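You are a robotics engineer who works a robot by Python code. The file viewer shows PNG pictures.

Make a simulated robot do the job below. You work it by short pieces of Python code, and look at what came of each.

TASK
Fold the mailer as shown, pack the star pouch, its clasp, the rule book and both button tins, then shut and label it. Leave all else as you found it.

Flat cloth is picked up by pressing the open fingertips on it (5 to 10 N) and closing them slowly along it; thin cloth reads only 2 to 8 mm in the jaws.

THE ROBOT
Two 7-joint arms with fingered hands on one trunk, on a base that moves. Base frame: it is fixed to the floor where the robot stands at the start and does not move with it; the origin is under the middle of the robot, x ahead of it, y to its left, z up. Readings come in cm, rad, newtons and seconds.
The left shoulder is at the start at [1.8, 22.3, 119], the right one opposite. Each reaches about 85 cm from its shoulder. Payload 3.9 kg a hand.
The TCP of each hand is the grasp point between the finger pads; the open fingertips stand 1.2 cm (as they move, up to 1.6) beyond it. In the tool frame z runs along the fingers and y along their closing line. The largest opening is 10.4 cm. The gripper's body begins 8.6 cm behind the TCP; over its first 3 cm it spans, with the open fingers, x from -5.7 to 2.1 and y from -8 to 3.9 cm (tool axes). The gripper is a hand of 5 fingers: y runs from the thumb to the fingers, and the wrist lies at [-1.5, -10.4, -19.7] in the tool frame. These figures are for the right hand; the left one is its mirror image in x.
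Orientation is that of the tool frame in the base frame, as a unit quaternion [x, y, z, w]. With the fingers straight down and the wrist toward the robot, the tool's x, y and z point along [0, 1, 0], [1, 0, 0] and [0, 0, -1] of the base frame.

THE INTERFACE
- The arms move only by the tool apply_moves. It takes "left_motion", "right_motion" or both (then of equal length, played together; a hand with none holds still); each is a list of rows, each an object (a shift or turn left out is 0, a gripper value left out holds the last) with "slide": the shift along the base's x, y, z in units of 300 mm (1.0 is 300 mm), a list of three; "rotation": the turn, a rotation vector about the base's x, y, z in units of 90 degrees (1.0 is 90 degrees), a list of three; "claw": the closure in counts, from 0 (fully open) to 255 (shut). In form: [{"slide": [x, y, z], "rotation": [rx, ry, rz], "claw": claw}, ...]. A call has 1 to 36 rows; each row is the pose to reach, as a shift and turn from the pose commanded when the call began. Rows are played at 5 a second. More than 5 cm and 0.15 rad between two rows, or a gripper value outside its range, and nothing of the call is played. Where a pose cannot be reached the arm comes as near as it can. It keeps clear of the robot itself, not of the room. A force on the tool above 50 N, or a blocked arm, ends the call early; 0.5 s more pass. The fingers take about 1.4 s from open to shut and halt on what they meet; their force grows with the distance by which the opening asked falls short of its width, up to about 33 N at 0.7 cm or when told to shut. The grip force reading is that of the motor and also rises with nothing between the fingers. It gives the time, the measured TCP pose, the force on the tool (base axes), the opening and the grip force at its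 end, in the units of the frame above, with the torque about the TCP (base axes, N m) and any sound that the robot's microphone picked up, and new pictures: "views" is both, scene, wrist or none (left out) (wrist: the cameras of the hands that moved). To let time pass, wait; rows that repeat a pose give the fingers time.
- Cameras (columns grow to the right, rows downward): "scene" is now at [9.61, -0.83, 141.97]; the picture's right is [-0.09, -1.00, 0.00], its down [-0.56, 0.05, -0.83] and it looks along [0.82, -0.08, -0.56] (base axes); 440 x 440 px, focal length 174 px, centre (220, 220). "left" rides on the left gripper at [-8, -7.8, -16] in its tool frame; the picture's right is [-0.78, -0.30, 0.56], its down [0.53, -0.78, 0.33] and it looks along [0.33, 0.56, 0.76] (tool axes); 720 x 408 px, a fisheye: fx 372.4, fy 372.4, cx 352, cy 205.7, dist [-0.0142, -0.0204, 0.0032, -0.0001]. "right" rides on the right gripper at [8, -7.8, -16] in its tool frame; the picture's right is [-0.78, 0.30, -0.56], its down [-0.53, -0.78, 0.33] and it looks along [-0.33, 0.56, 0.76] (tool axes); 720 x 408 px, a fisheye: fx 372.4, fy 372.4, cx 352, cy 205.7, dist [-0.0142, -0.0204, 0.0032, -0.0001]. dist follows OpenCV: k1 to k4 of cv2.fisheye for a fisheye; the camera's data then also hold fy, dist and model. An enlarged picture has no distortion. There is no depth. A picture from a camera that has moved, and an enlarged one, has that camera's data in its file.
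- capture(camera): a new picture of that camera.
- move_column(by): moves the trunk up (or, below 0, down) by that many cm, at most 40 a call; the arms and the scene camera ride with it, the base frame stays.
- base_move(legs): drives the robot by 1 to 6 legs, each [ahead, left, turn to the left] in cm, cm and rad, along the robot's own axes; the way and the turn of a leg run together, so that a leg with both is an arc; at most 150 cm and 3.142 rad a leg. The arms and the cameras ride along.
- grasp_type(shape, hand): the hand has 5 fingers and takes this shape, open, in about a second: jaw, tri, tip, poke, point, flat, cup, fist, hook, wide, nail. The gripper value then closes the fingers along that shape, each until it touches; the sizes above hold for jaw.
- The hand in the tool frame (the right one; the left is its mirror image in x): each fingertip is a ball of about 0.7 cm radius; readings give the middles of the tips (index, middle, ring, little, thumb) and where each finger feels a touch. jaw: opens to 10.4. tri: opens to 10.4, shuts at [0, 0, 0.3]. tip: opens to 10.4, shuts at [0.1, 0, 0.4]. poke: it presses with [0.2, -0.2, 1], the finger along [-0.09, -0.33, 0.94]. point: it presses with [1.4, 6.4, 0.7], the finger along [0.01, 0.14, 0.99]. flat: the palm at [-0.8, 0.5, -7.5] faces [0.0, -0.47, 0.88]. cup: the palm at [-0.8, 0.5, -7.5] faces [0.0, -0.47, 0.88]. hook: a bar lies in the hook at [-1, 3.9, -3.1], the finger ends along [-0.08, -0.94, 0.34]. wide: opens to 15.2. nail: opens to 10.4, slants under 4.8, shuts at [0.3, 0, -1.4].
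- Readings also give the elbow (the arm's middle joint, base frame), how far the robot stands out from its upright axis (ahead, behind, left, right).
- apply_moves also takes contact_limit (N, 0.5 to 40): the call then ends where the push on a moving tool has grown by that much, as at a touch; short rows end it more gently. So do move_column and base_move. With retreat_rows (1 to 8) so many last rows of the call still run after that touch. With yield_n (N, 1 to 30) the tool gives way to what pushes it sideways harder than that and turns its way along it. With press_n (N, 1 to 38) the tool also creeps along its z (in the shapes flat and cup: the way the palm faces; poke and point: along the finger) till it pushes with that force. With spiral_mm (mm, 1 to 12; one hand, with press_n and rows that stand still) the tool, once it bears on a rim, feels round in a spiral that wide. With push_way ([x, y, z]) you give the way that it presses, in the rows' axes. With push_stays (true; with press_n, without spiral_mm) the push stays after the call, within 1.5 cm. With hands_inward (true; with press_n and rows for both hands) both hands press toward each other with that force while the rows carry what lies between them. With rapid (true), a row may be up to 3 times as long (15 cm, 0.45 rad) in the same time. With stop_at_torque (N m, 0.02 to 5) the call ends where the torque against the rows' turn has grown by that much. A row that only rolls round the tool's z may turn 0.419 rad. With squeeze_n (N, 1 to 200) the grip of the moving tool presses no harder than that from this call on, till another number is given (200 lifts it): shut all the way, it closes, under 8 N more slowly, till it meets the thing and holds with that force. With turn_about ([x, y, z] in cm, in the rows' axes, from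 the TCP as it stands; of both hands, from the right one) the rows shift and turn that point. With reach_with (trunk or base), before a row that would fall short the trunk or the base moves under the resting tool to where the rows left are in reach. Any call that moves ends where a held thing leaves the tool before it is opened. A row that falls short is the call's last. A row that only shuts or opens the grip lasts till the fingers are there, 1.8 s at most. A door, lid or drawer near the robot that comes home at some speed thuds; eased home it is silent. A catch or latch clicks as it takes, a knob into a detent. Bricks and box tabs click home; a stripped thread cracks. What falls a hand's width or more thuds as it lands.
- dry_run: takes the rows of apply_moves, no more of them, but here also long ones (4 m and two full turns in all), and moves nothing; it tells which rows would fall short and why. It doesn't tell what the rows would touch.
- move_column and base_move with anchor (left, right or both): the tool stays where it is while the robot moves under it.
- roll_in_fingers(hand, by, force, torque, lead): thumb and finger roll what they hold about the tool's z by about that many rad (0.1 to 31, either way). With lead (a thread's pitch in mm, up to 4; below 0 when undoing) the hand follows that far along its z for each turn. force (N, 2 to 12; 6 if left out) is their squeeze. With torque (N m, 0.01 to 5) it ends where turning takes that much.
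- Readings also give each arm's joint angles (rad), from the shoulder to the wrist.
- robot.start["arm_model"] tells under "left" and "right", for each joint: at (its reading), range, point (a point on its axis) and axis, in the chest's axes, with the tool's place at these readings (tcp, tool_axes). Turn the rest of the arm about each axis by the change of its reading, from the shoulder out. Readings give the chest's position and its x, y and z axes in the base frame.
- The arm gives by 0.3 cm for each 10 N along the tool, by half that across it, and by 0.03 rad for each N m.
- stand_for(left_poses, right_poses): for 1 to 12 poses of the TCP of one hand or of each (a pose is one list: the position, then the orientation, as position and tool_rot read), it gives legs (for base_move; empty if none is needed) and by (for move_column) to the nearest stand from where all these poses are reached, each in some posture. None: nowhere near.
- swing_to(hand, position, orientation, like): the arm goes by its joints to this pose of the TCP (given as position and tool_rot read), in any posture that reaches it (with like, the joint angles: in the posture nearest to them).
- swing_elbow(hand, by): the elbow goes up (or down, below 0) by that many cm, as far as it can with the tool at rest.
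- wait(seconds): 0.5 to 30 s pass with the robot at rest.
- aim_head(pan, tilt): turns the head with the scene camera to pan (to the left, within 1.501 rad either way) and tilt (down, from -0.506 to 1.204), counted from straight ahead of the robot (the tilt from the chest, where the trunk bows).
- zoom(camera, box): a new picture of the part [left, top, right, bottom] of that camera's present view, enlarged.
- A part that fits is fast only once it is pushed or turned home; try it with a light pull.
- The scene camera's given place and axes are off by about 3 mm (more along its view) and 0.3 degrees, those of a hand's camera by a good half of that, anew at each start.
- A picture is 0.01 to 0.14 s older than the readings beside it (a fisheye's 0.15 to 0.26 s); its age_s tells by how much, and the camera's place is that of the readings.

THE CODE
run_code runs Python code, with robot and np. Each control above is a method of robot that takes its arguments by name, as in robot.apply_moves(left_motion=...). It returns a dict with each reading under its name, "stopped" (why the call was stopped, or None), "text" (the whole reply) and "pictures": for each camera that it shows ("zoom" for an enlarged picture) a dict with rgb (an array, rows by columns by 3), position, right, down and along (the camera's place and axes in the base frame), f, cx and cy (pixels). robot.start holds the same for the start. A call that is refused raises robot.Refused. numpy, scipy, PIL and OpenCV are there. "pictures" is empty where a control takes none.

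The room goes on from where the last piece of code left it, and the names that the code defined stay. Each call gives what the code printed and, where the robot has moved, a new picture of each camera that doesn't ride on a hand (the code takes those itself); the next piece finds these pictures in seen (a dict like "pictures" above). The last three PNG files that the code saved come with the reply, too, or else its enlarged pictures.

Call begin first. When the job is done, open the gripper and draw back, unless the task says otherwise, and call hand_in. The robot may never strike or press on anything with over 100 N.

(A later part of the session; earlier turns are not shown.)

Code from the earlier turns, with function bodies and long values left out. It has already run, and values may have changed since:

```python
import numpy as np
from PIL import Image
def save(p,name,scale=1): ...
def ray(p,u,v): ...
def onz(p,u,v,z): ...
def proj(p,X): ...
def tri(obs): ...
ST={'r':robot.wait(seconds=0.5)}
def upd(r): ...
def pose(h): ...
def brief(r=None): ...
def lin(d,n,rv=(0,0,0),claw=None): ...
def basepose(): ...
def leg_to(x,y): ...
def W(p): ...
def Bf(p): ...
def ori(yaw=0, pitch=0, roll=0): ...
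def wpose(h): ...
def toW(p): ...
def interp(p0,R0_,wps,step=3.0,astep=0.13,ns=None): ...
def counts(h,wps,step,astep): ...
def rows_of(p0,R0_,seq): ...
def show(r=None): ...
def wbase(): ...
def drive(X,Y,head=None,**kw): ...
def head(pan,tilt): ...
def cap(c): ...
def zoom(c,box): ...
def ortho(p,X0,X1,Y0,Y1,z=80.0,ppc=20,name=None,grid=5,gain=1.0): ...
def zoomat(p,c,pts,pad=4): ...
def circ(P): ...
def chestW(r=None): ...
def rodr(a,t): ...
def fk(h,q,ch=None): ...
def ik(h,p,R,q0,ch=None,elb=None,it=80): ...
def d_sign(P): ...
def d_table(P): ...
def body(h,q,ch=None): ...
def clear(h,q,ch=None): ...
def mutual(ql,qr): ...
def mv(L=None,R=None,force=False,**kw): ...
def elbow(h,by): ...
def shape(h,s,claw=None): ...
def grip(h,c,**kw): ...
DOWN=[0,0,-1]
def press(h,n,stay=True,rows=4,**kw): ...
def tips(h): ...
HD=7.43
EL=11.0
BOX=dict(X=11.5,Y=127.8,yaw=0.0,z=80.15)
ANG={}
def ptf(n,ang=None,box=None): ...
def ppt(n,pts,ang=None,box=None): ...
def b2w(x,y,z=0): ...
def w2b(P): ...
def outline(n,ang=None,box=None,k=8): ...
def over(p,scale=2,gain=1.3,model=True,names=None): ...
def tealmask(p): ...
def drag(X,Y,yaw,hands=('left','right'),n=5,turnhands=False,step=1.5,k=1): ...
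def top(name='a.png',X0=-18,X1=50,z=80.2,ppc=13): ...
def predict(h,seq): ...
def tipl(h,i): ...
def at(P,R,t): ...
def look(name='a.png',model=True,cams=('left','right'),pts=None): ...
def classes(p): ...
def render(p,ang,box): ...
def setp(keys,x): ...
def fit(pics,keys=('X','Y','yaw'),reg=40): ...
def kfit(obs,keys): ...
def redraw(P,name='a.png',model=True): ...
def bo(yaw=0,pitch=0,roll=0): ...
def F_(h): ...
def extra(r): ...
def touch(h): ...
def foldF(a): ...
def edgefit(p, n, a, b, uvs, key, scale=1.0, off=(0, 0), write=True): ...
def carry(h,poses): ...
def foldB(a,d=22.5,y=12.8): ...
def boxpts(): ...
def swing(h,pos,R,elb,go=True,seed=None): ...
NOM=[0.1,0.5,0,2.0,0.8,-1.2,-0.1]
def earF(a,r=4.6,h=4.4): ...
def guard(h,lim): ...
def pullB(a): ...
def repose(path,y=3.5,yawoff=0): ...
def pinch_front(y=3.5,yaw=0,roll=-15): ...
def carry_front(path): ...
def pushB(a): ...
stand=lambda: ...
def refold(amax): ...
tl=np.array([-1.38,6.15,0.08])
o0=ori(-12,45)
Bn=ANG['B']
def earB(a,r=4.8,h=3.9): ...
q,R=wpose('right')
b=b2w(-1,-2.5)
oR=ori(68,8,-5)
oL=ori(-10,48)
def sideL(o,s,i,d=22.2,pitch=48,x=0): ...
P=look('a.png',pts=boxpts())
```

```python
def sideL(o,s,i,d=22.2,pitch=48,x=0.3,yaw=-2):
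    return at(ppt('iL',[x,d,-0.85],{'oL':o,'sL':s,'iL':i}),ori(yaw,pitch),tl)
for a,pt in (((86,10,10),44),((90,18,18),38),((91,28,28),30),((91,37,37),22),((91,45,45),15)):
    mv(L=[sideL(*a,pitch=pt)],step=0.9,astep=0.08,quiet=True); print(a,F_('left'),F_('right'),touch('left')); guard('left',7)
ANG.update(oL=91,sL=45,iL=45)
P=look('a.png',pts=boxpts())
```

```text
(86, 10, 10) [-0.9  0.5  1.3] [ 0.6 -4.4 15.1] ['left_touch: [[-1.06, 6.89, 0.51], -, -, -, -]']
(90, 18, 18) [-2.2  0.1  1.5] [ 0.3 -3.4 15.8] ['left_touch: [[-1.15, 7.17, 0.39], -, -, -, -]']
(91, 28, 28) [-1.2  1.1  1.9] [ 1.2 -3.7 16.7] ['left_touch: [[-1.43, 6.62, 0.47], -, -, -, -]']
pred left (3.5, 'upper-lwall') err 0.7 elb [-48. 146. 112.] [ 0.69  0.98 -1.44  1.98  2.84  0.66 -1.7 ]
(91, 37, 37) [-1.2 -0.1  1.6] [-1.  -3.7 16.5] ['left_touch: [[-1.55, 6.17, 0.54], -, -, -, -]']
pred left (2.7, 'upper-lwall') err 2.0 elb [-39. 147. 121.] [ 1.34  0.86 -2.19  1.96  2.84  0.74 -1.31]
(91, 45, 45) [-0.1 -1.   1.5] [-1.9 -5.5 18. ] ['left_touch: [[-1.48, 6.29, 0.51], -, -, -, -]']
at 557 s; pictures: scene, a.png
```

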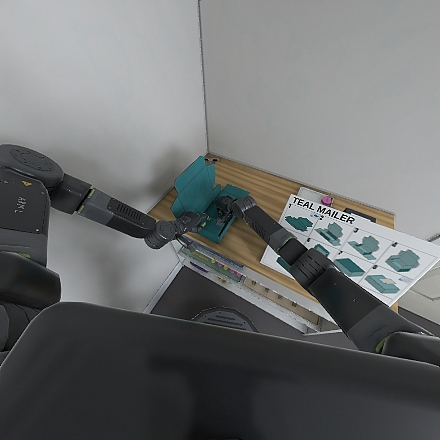

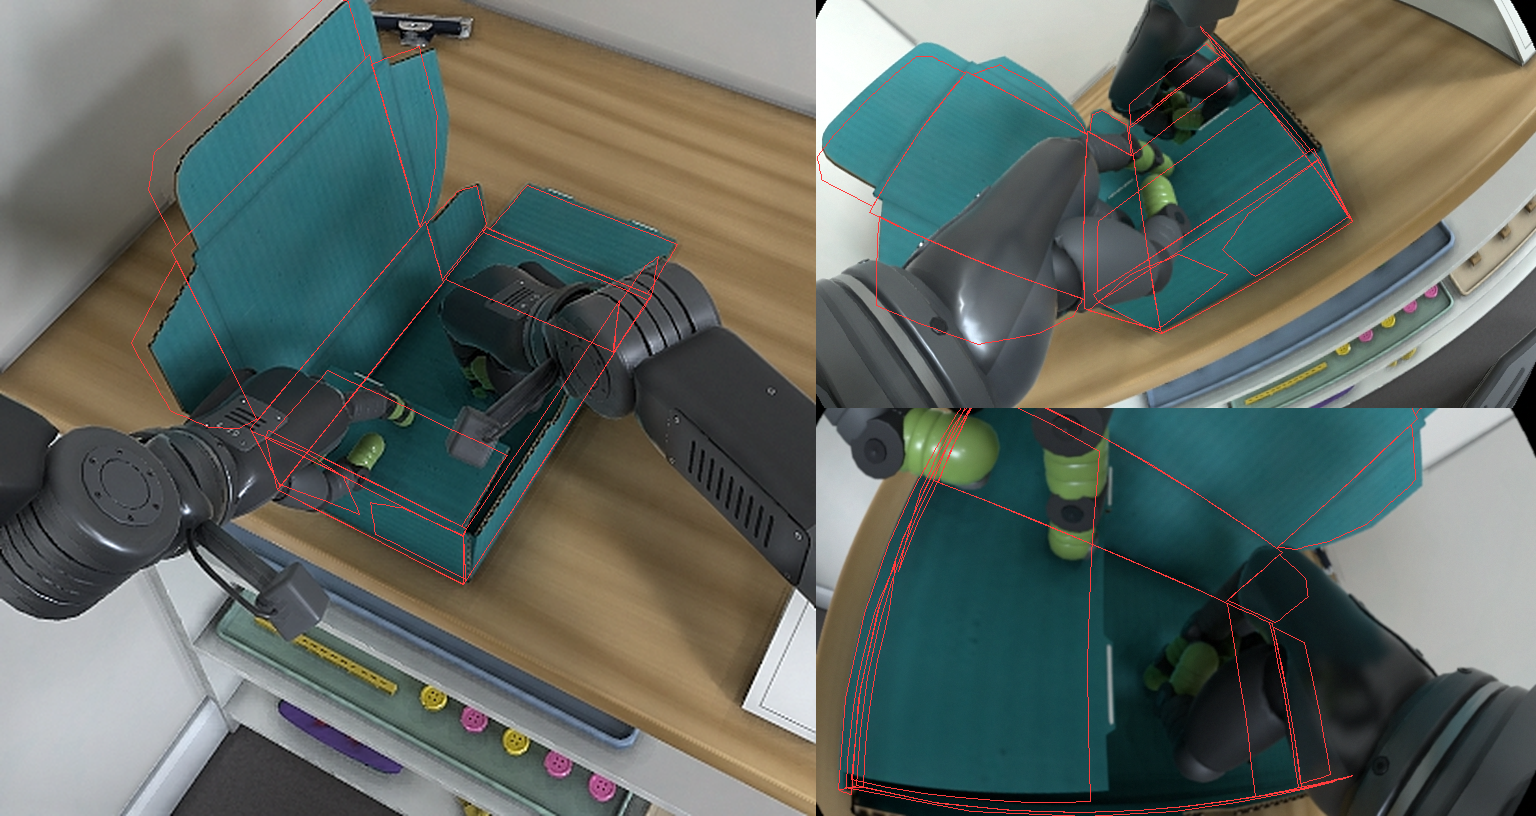

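```python
show();print(ST['r']['left_joint angles'],clear('left',ST['r']['left_joint angles']))
mv(L=[sideL(91,52,52,pitch=12,d=22.0),sideL(91,57,57,pitch=10,d=21.8)],dry=True)
```

```text
L [ -8.71 126.54  85.73] ypr [-2. 15. -0.] F [-0.1 -1.   1.5] gap 0.0 g 0.1 elb [-34. 146. 125.]
R [  6.14 123.7   81.25] ypr [68.  9. -5.] F [-1.9 -5.5 18. ] gap 0.01 g 0.0 elb [-14.  86. 104.]
[1.534, 0.726, -2.48, 1.958, 2.843, 0.789, -0.997] (4.5, 'upper-lwall')
pred left (5.7, 'upper-lwall') err 2.9 elb [-32. 144. 127.] [ 1.6   0.63 -2.55  1.93  2.84  0.74 -0.94]
mutual (2.2, 'Lhand-Rcam')
left hand would fall short: row 2 (row 2: joint 3, 5 at its end (1 is at the shoulder); short by 0.4 cm and 0.052 rad; another posture of the arm reaches the last pose; with reach_with the robot looks for a place from which the rows are in reach)
left fingertips at the last pose, as now bent (base frame): [[116.2, 45.7, 85.9], [116.1, 54.1, 90.3], [117.4, 54.9, 90.6], [118.6, 55.3, 91.1], [114.8, 49.1, 87.9]]
at 557 s; pictures: scene
```

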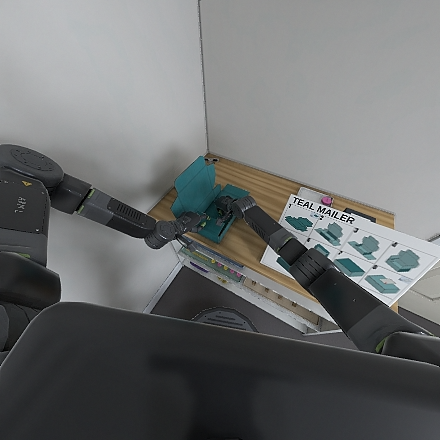

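```python
for a,pt in (((91,35,35),20),((88,22,22),25),((75,15,15),28),((55,12,12),30)):
    mv(L=[sideL(*a,pitch=pt)],step=1.5,astep=0.08,quiet=True); print(a,F_('left'),touch('left'))
p,R=wpose('left')
mv(L=[(p+[-4,2,4],None)],quiet=False)
ANG.update(oL=60,sL=25,iL=25,B=79)
P=look('a.png',pts=boxpts());fit(P.values(),('oL','iL','B'));redraw(P)
```

```text
(91, 35, 35) [0.1 0.8 1.5] ['left_touch: [[-1.41, 6.19, 0.58], -, -, -, -]']
  near: left (1.8, 'upper-lwall')
(88, 22, 22) [-0.2  0.1  0.6] ['left_touch: [[-1.13, 7.06, 0.49], -, -, -, -]']
pred left (1.2, 'upper-lwall') err 0.0 elb [-43. 149. 121.] [ 1.3   0.99 -2.36  2.12  2.41  0.96 -1.01]
  near: left (1.0, 'upper-lwall')
(75, 15, 15) [-0.8 -0.2  0.1] []
pred left (0.9, 'upper-lwall') err 0.0 elb [-47. 149. 119.] [ 1.13  1.08 -2.29  2.14  2.23  0.99 -1.  ]
  near: left (0.9, 'upper-lwall')
(55, 12, 12) [0.  0.  0.2] []
pred left (0.2, 'upper-lwall') err 0.0 elb [-55. 150. 122.] [ 1.11  1.34 -2.23  2.31  2.16  0.86 -1.06]
Traceback (most recent call last):
  File "code91", line 5, in <module>
    mv(L=[(p+[-4,2,4],None)],quiet=False)
    ~~^^^^^^^^^^^^^^^^^^^^^^^^^^^^^^^^^^^
  File "code22", line 40, in mv
    if not ok and not force and not kw.get('dry'): raise RuntimeError('clearance')
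                                                   ^^^^^^^^^^^^^^^^^^^^^^^^^^^^^^^
RuntimeError: clearance
at 563 s; pictures: scene
```

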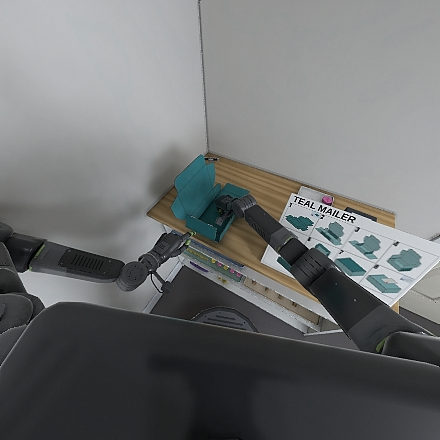

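```python
print(ST['r']['left_joint angles'],wpose('left')[0])
mv(L=[([-17,123,97],ori(-5,30))],dry=True)
for pos in ([-20,126,100],[-18,122,102]):
    swing('left',pos,ori(-10,15),[-55,130,95],go=False,seed=NOM)
```

```text
[1.047, 1.119, -2.189, 2.159, 2.231, 0.958, -1.045] [-18.43 126.58  86.78]
pred left (0.0, 'upper-lwall') err 0.0 elb [-49. 150. 122.] [ 1.29  1.19 -2.15  2.45  2.59  0.94 -1.35]
mutual (11.6, 'Lhand-Rcam')
every row is in reach
left fingertips at the last pose, as now bent (base frame): [[110.0, 52.4, 100.0], [110.0, 61.5, 101.5], [111.3, 62.4, 101.7], [112.4, 62.9, 102.2], [108.5, 56.1, 100.7]]
swing [-0.15  0.37  0.14  2.49  0.72 -1.45 -0.16] err 1.0 2 elb [-58. 128.  97.] (0.9, 'upper-lwall') (6.6, 'Lhand-Rcam') tcp range [-20.  99.  87.] [-15. 127. 109.]
swing [-0.01  0.39 -0.08  2.49  0.57 -1.52  0.03] err 2.5 4 elb [-54. 130.  97.] (0.9, 'upper-lwall') (6.8, 'Lhand-Rcam') tcp range [-20.  98.  87.] [-15. 127. 106.]
at 563 s; pictures: scene
```

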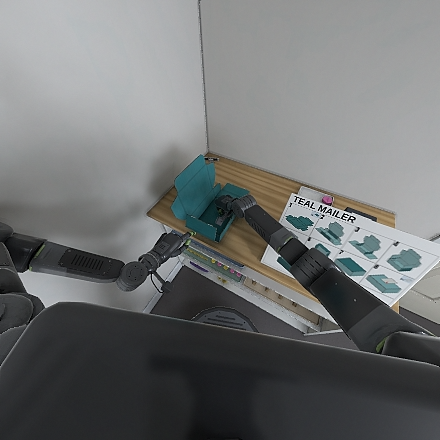

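```python
elbow('left',-12)
p,R=wpose('left')
mv(L=[(p+[-1,0,2],ori(-10,42))],quiet=True)
elbow('left',-12)
```

```text
L [-18.48 126.64  86.76] ypr [-2. 30. -0.] F [-0.7  0.4  0.3] gap 9.6 g 0.0 elb [-65. 139. 106.]
R [  6.07 123.64  81.28] ypr [68.  9. -5.] F [-0.8 -4.7 16.6] gap 0.01 g 0.1 elb [-14.  86. 104.]
(11.4, 'upper-lwall') [-0.365, 0.878, -0.447, 2.149, 2.69, 0.382, -2.054]
L [-19.42 126.52  88.61] ypr [-10.  42.   0.] F [-0.4  0.9  1. ] gap 9.6 g 0.0 elb [-62. 112.  97.]
R [  6.06 123.64  81.28] ypr [68.  9. -5.] F [-0.5 -4.8 16.2] gap 0.01 g 0.2 elb [-14.  86. 104.]
  > left hand out of reach, approached as far as the arm can: row 1
(16.7, 'hand-table') [-0.466, -0.059, 0.372, 2.068, 1.408, -0.908, -1.37]
at 568 s; pictures: scene
```

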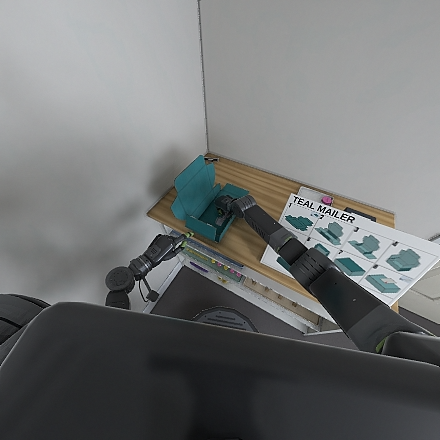

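```python
mv(L=[([-20,127,95],ori(-10,30))],quiet=True)
shape('left','jaw',60)
show();print(ST['r']['left_fingertips'],ST['r']['left_joint angles'])
ANG.update(oL=60,sL=25,iL=25,B=79)
P=look('a.png',pts=boxpts());fit(P.values(),('oL','iL','B'));redraw(P)
```

```text
left gap 7.82 g 0.0
L [-19.87 127.19  95.2 ] ypr [-10.  30.  -0.] F [ 0.6  0.3 -0.1] gap 7.82 g 0.0 elb [-64. 120.  97.]
R [  6.08 123.66  81.27] ypr [68.  9. -5.] F [-1.5 -4.1 15.6] gap 0.01 g 0.0 elb [-14.  86. 104.]
[[-0.57, 4.71, 0.39], [1.05, 4.77, 0.38], [2.76, 4.72, -0.01], [4.23, 4.58, -1.42], [0.03, -4.75, 0.32]] [-0.44, 0.187, 0.29, 2.353, 0.997, -0.976, -0.684]
fit {'oL': 68.5, 'iL': 18.9, 'B': 81.4} 7310
at 572 s; pictures: scene, a.png
```

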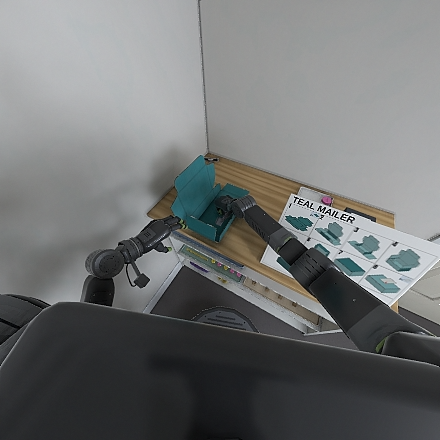

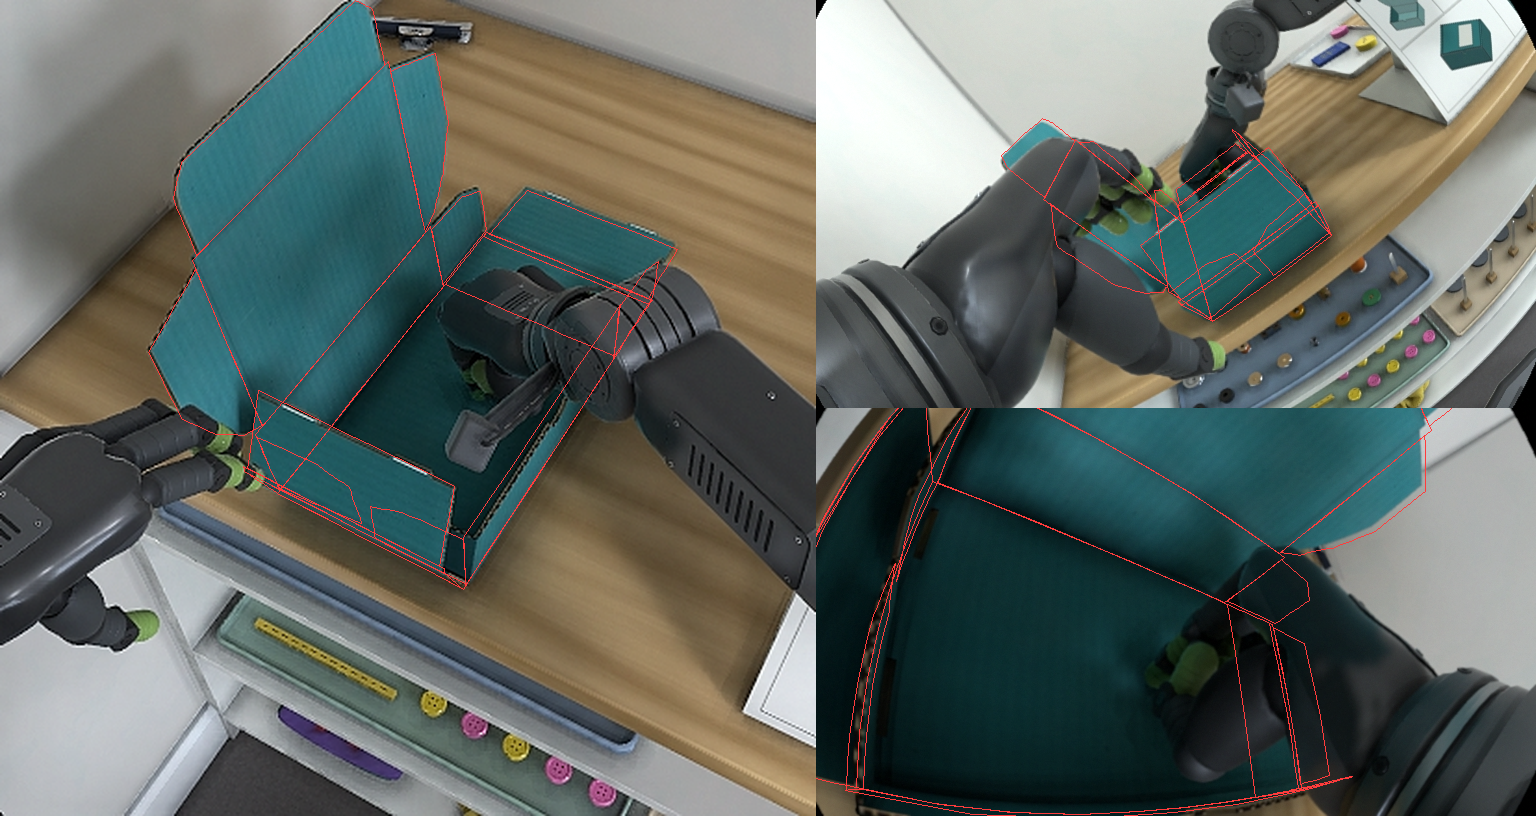

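```python
def jawpose(fy,fz,half,pitch,x=0.2,s=1,yawoff=0):
    # fingertip centre at box (y,z); half = half the tip spacing; s=+1: left side wall
    o=ori(BOX['yaw']-90*s+yawoff,pitch)
    p,R=at(b2w(x,fy*s,fz),o,np.array([0,half,0.38]))
    return (p,R,int(np.clip(round((5.93-half)/0.0203),0,255)))
def tipyz(o,t,r=4.5):
    P=ppt('iL',[0,17.9+r,-0.85],{'oL':o,'sL':t/2,'iL':t/2},dict(X=0,Y=0,yaw=0,z=0));return P[1],P[2]
seq=[((15,11),4.7,30),(tipyz(72,44),4.7,30),(tipyz(84,50),4.7,30),(tipyz(91,62),4.7,30),(tipyz(91,76),4.4,30),(tipyz(91,90),4.0,28)]
for (fy,fz),half,pt in seq:
    w=jawpose(fy,fz,half,pt)
    mv(L=[w],step=1.0,astep=0.08,quiet=True,squeeze_n=25); print(np.round([fy,fz],1),F_('left'),F_('right'),touch('left'),'thumb',np.round(w2b(tips('left')[4]),1)); guard('left',9)
ANG.update(oL=91,sL=45,iL=45)
P=look('a.png',pts=boxpts())
```

```text
[15 11] [0.1 1.1 0.5] [ 0.2 -4.5 16. ] [] thumb [ 0.2 23.1  6.2]
[11.9 10.7] [ 0.3 -0.6 -0.8] [-0.3 -4.3 15.5] [] thumb [ 0.4 20.4  6.1]
[ 9.2 10.4] [-0.7  0.1  0.8] [ 0.2 -2.6 15.8] ['left_touch: [[-1.01, 5.12, 1.12], -, -, -, -]'] thumb [ 0.2 17.4  5.8]
[7.3 9.3] [-0.4  0.   0.8] [-0.9 -3.5 15.4] ['left_touch: [-, [0.81, 4.73, 1.18], -, -, -]'] thumb [ 0.1 15.7  4.7]
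[6.7 8.3] [-1.5  0.1  1.2] [-0.6 -3.6 15.9] ['left_touch: [-, [1.21, 4.23, 1.25], -, -, -]'] thumb [ 0.2 14.2  4. ]
[6.3 7.2] [-2.5  0.8  1.1] [-0.7 -3.7 14.8] ['left_touch: [[-0.71, 3.21, 1.01], -, -, -, [-0.05, -1.8, 0.57]]'] thumb [ 0.2 12.   4.4]
at 579 s; pictures: scene, a.png
```

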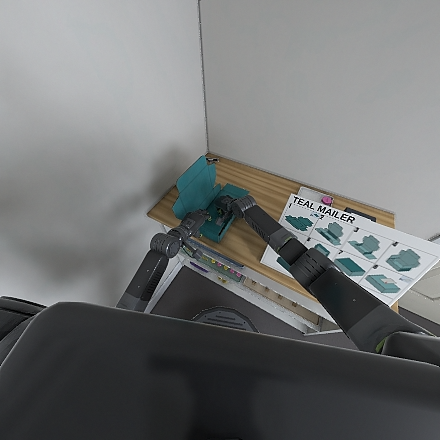

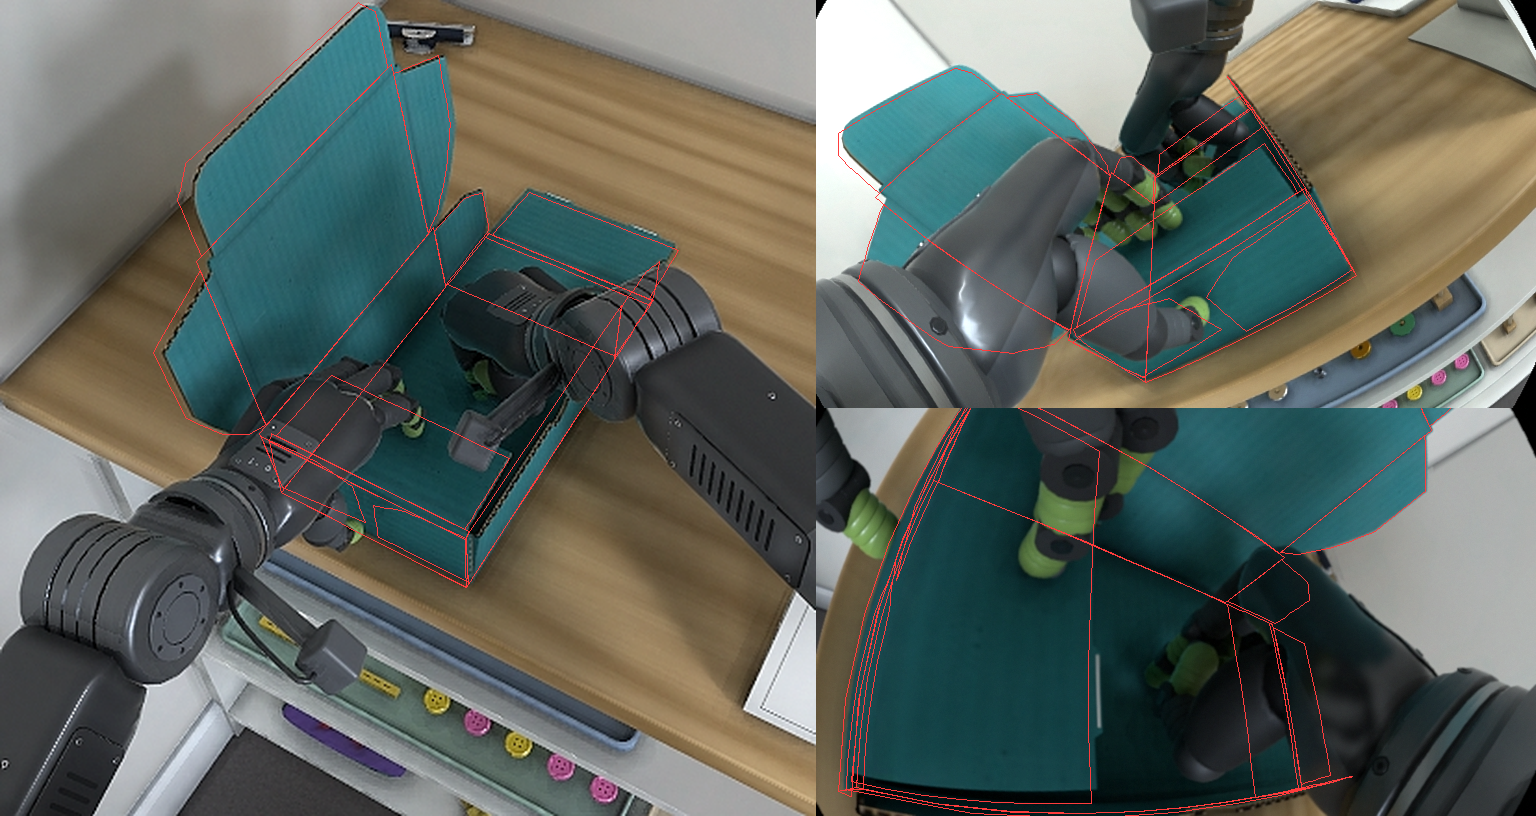

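```python
def rollstep(h,t,r,tz,s=1,ty=12.15,x=0.2):
    fy,fz=tipyz(90,t,r); half=np.hypot(ty-fy,fz-tz)/2; pt=np.degrees(np.arctan2(fz-tz,ty-fy))
    w=jawpose(fy,fz,half,pt,s=s,x=x)
    r_=mv(**{h[0].upper():[w]},step=0.6,astep=0.06,quiet=True)
    T=w2b(tips(h)); print(t,np.round([fy,fz,half,pt],1),F_('left'),F_('right'),'gap',r_[h+'_finger_gap'],'g',r_[h+'_gripper_force'],'idx',np.round(T[0],1),'mid',np.round(T[1],1),'thumb',np.round(T[4],1),touch(h)); guard(h,12)
for t,r_,tz in ((104,4.4,3.6),(118,4.3,3.5),(132,4.2,3.4)):
    rollstep('left',t,r_,tz)
ANG.update(oL=90,sL=66,iL=66)
P=look('a.png',pts=boxpts())
```

```text
mutual (1.9, 'Lhand-Rcam')
104 [ 6.4  6.1  3.1 23.9] [0.3 0.6 1.1] [-1.1 -2.9 15.3] gap 5.23 g 4.8 idx [-0.4  6.2  6.2] mid [1.2 6.  6.3] thumb [ 0.2 12.2  3.6] ['left_touch: [[-0.6, 3.06, 0.97], [1.33, 3.5, 1.13], -, -, [-0.01, -2.52, 0.6]]']
mutual (1.7, 'Lhand-Rcam')
118 [ 6.6  5.1  2.9 15.8] [-3.5 -1.5  3. ] [-1.1 -3.8 14.7] gap 4.31 g 5.3 idx [-0.4  6.7  5. ] mid [1.4 6.6 5. ] thumb [ 0.3 12.   3.6] ['left_touch: [[-0.59, 2.42, 0.76], [1.21, 2.79, 1.11], [2.91, 2.28, 0.76], -, [0.08, -2.11, 0.4]]']
mutual (1.5, 'Lhand-Rcam')
132 [7.1 4.1 2.5 7.8] [-0.1 -0.3  2.4] [-2.  -3.4 15.7] gap 3.69 g 5.0 idx [-0.3  6.9  4.3] mid [1.3 6.9 4.3] thumb [ 0.2 12.   3.7] ['left_touch: [[-0.61, 2.26, 0.77], [1.1, 2.52, 1.14], -, -, [-0.01, -1.83, 0.32]]']
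at 582 s; pictures: scene, a.png
```

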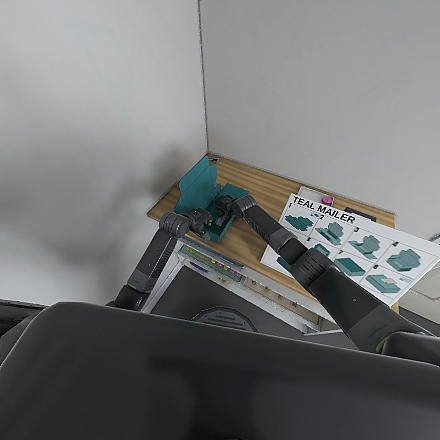

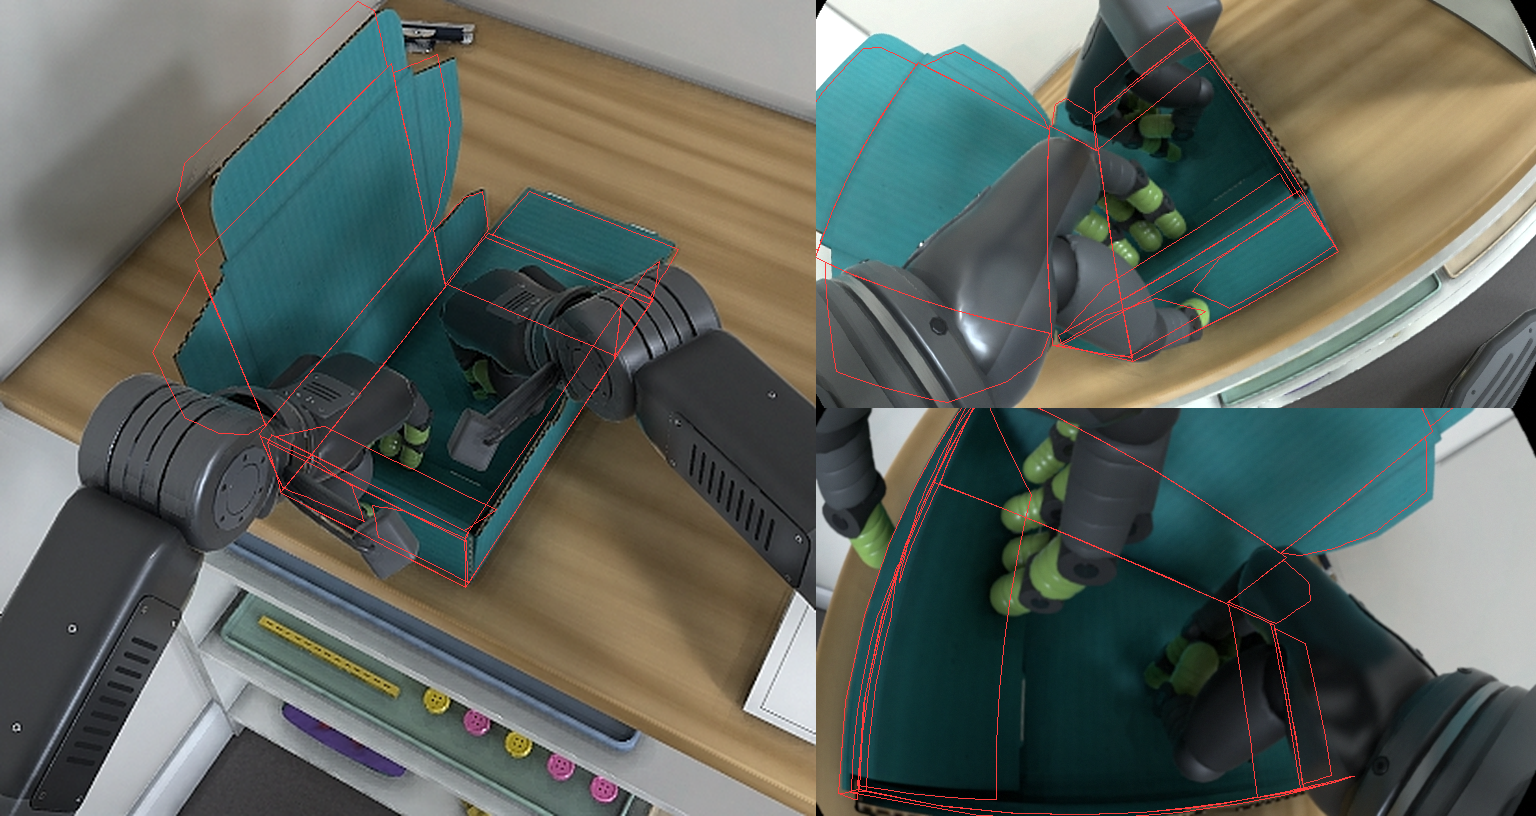

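```python
for t,r_,tz in ((145,4.1,3.2),(157,3.9,3.0),(168,3.7,2.9)):
    rollstep('left',t,r_,tz)
print(ST['r']['text'].split('\n')[-3:])
ANG.update(oL=90,sL=84,iL=84,B=88)
P=look('a.png',pts=boxpts())
```

```text
mutual (1.4, 'Lhand-Rcam')
145 [7.7 3.3 2.2 1.9] [ 2.2 -0.2  3.6] [-1.8 -2.9 16.3] gap 3.37 g 5.2 idx [-0.4  7.7  3.4] mid [1.4 7.6 3.5] thumb [ 0.2 12.1  3.4] ['left_touch: [[-0.7, 1.88, 0.69], [1.04, 1.88, 0.72], -, -, [-0.06, -1.4, 0.26]]']
mutual (1.5, 'Lhand-Rcam')
157 [ 8.5  2.9  1.8 -1.5] [-1.5  0.1  2.5] [-1.2 -3.6 15.7] gap 2.5 g 9.8 idx [-0.4  8.5  2.7] mid [1.3 8.3 2.8] thumb [ 0.3 12.   3.1] ['left_touch: [[-0.58, 1.36, 0.57], [1.15, 1.44, 0.63], -, -, [0.01, -1.13, 0.21]]']
mutual (1.5, 'Lhand-Rcam')
168 [ 9.2  2.7  1.5 -4.5] [2.8 0.1 2.3] [-0.9 -3.  15.2] gap 2.02 g 16.7 idx [-0.4  8.7  2.6] mid [1.2 8.7 2.8] thumb [ 0.2 12.1  3.1] ['left_touch: [[-0.58, 1.44, 0.56], [1.2, 1.42, 0.66], -, -, [-0.03, -0.98, 0.23]]']
['chest axes: [[0.6442, -0.7648, 0.0006], [0.7648, 0.6442, 0.0003], [-0.0006, 0.0002, 1.0]]', 'head pan, tilt: [0.15, 0.948]', 'stops so far: 2']
at 585 s; pictures: scene, a.png
```

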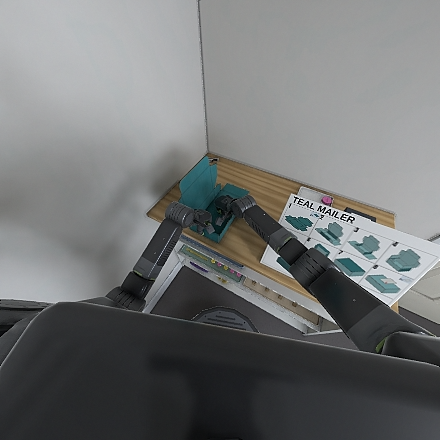

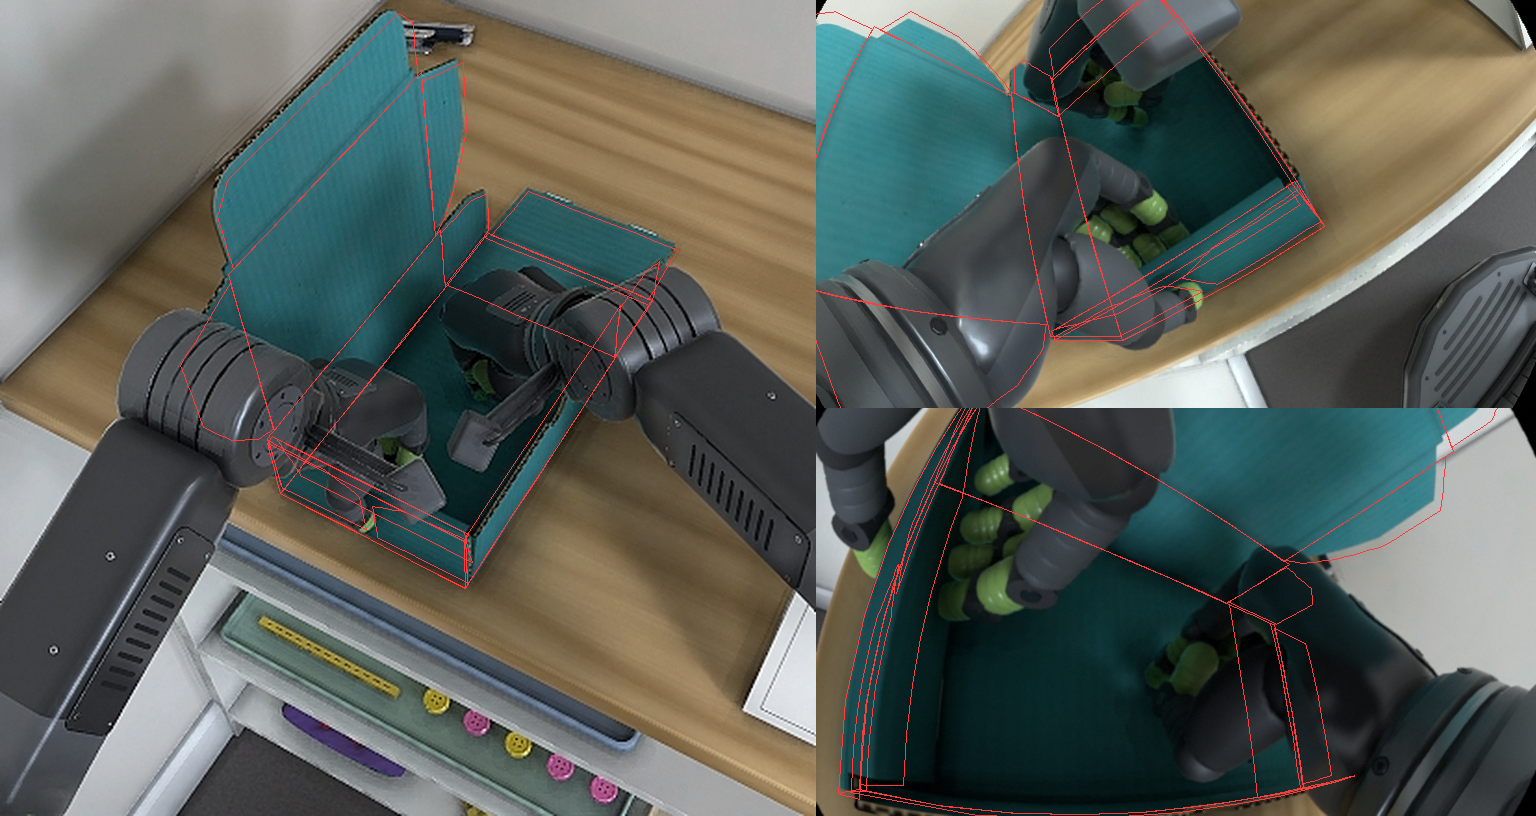

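```python
o=ori(BOX['yaw']-90,-6)
for yc,c in ((10.6,230),(10.85,245)):
    w=at(b2w(0.2,yc,2.6),o,np.array([0,0,0.38]))
    r=mv(L=[(w[0],w[1],c),(w[0],w[1],c),(w[0],w[1],c)],step=0.5,quiet=True)
    T=w2b(tips('left'));print(F_('left'),F_('right'),r['left_finger_gap'],r['left_gripper_force'],np.round(T,1).tolist())
P=look('a.png',pts=boxpts(),model=False)
```

```text
mutual (1.5, 'Lhand-Rcam')
[-0.   0.2  7.3] [-1.7 -3.5 15.4] 1.82 24.8 [[-0.5, 8.9, 2.6], [1.2, 8.8, 2.7], [2.9, 9.0, 3.1], [4.3, 9.0, 4.2], [0.2, 12.1, 3.1]]
mutual (1.5, 'Lhand-Rcam')
[ 6.2 -0.1  9.4] [-2.1 -3.4 16.1] 1.76 24.4 [[-0.4, 8.9, 2.6], [1.2, 8.8, 2.6], [2.9, 9.1, 3.0], [4.3, 9.1, 4.1], [0.1, 11.9, 3.0]]
at 587 s; pictures: scene, a.png
```

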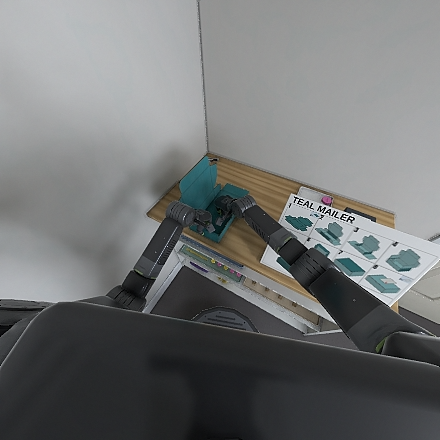

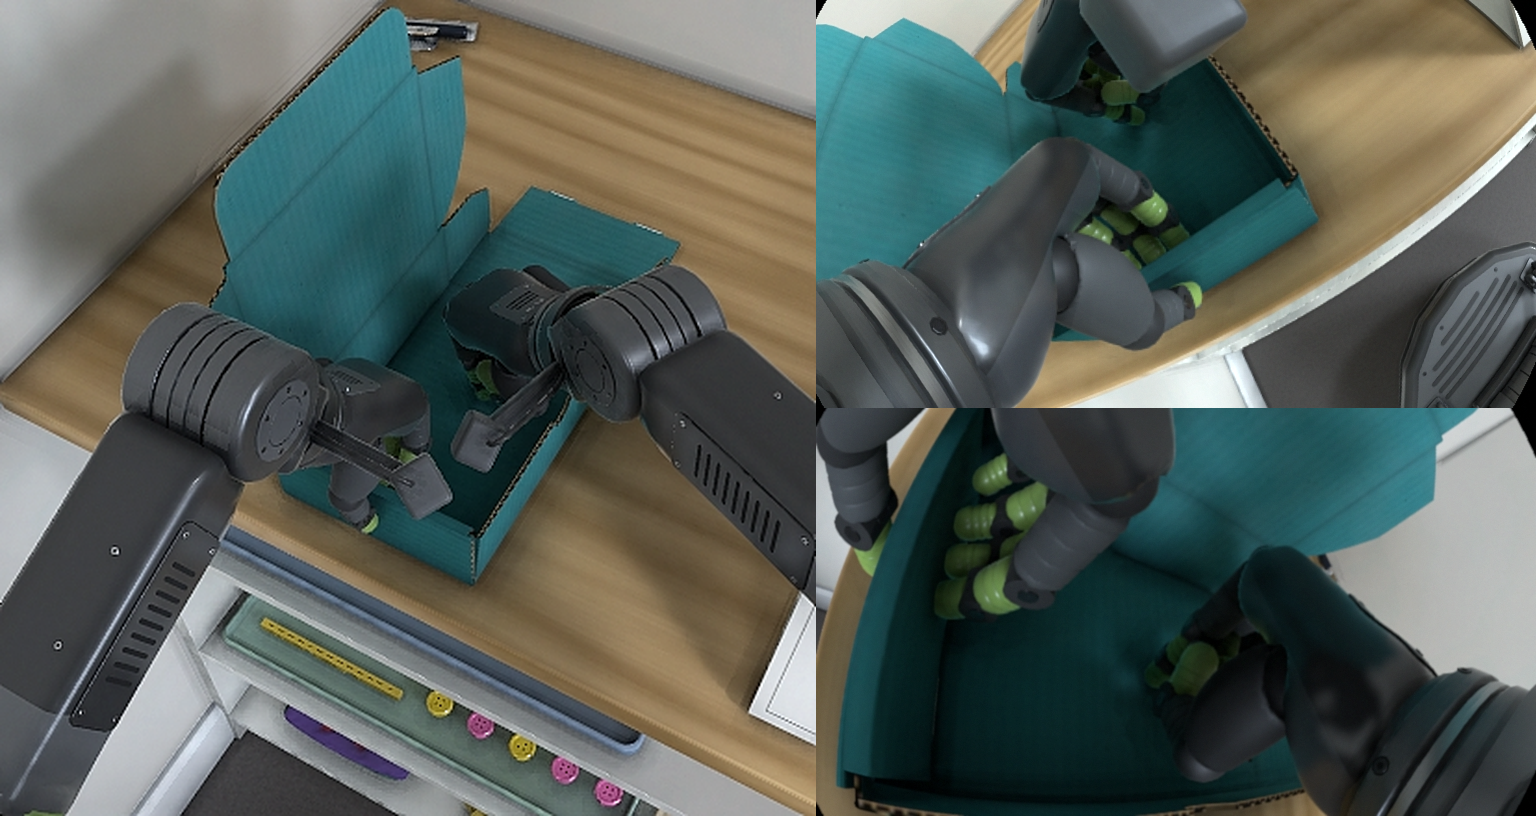

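```python
Z1=zoom('right',[0,170,420,408]); Z2=zoom('left',[300,120,540,256])
I=Image.new('RGB',(1440,816));I.paste(over(Z1,2,2.0,False),(0,0));I.save('a.png')
over(Z2,2,1.6,False).save('b.png')
```

```text
at 587 s; pictures: a.png, b.png
```

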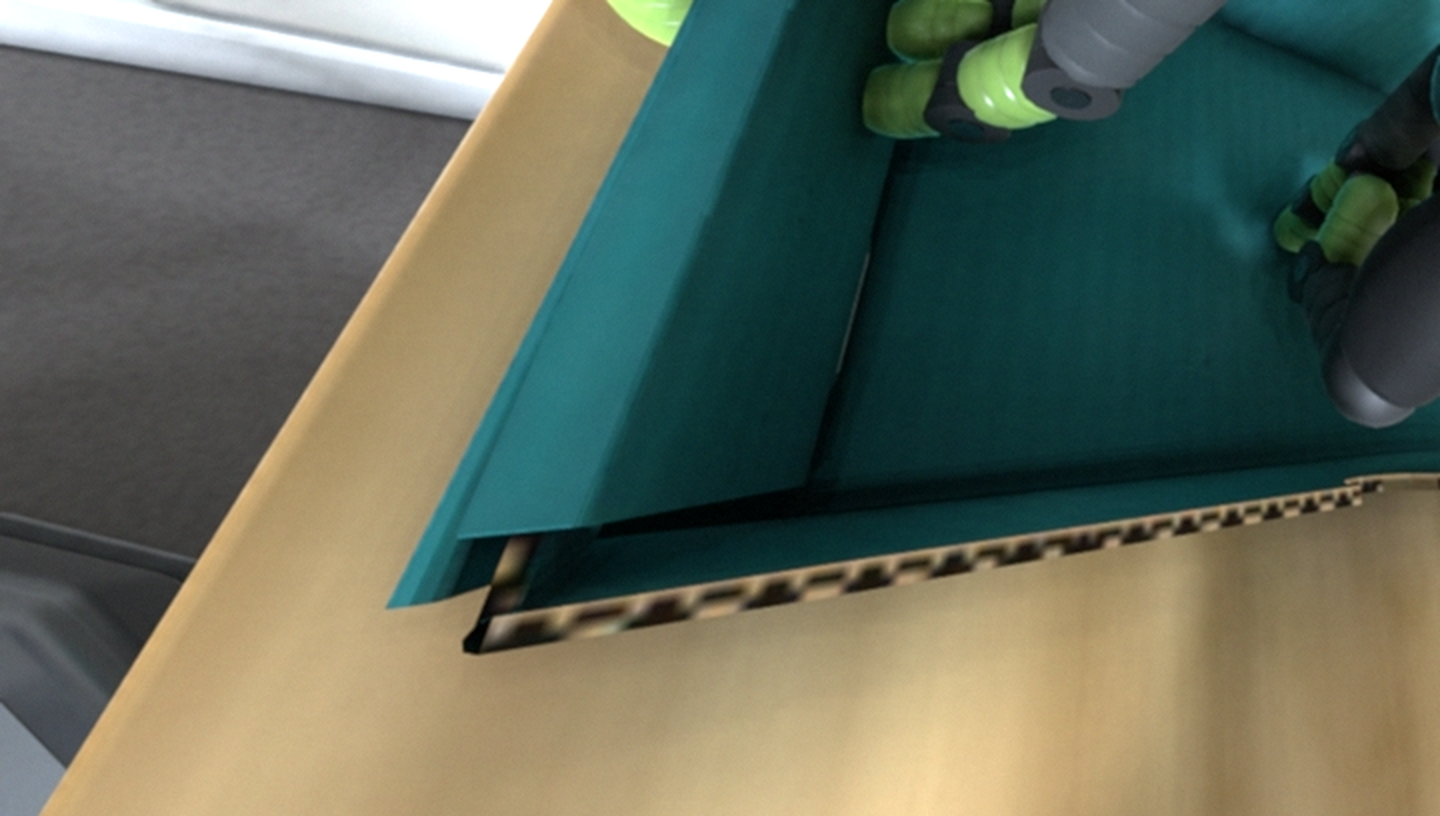

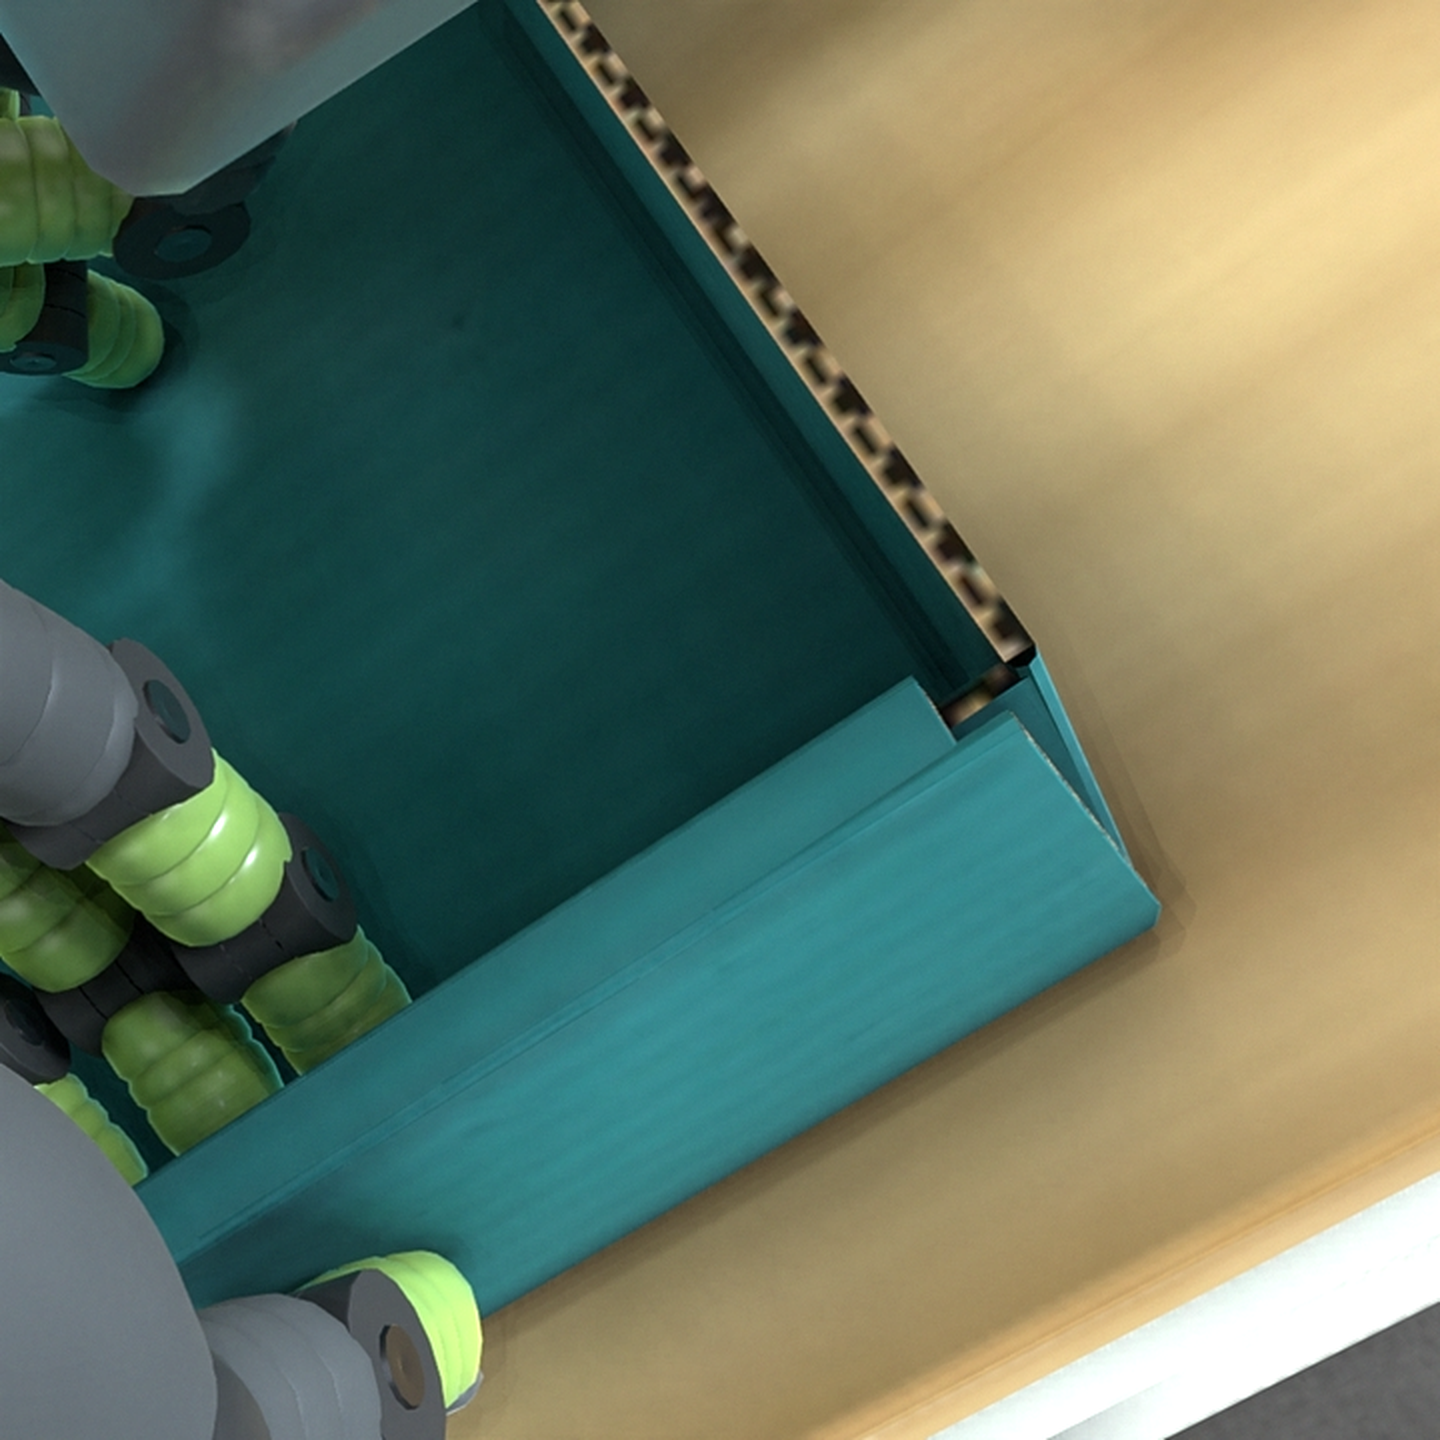

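```python
for dz in (0.25,0.25):
    p,R=wpose('left')
    r=mv(L=[(p+[0.05,0,dz],None),(p+[0.05,0,dz],None),(p+[0.05,0,dz],None)],step=0.5,quiet=True)
    T=w2b(tips('left'));print(F_('left'),F_('right'),r['left_finger_gap'],r['left_gripper_force'],np.round(T,1).tolist())
Z1=zoom('right',[0,170,420,408]);over(Z1,2,2.0,False).save('a.png')
```

```text
mutual (1.3, 'Lhand-Rcam')
[ 6.5 -0.8  3.9] [-3.  -3.6 16.7] 1.75 25.2 [[-0.4, 8.9, 2.6], [1.2, 8.8, 2.6], [2.8, 9.0, 3.0], [4.3, 9.1, 4.2], [0.1, 12.0, 3.1]]
mutual (1.3, 'Lhand-Rcam')
[ 4.7 -1.1  1.5] [-1.9 -4.  17.2] 1.77 24.9 [[-0.4, 8.9, 2.6], [1.2, 8.8, 2.6], [2.9, 9.0, 3.0], [4.3, 9.1, 4.2], [0.1, 12.0, 3.1]]
at 589 s; pictures: scene, a.png
```

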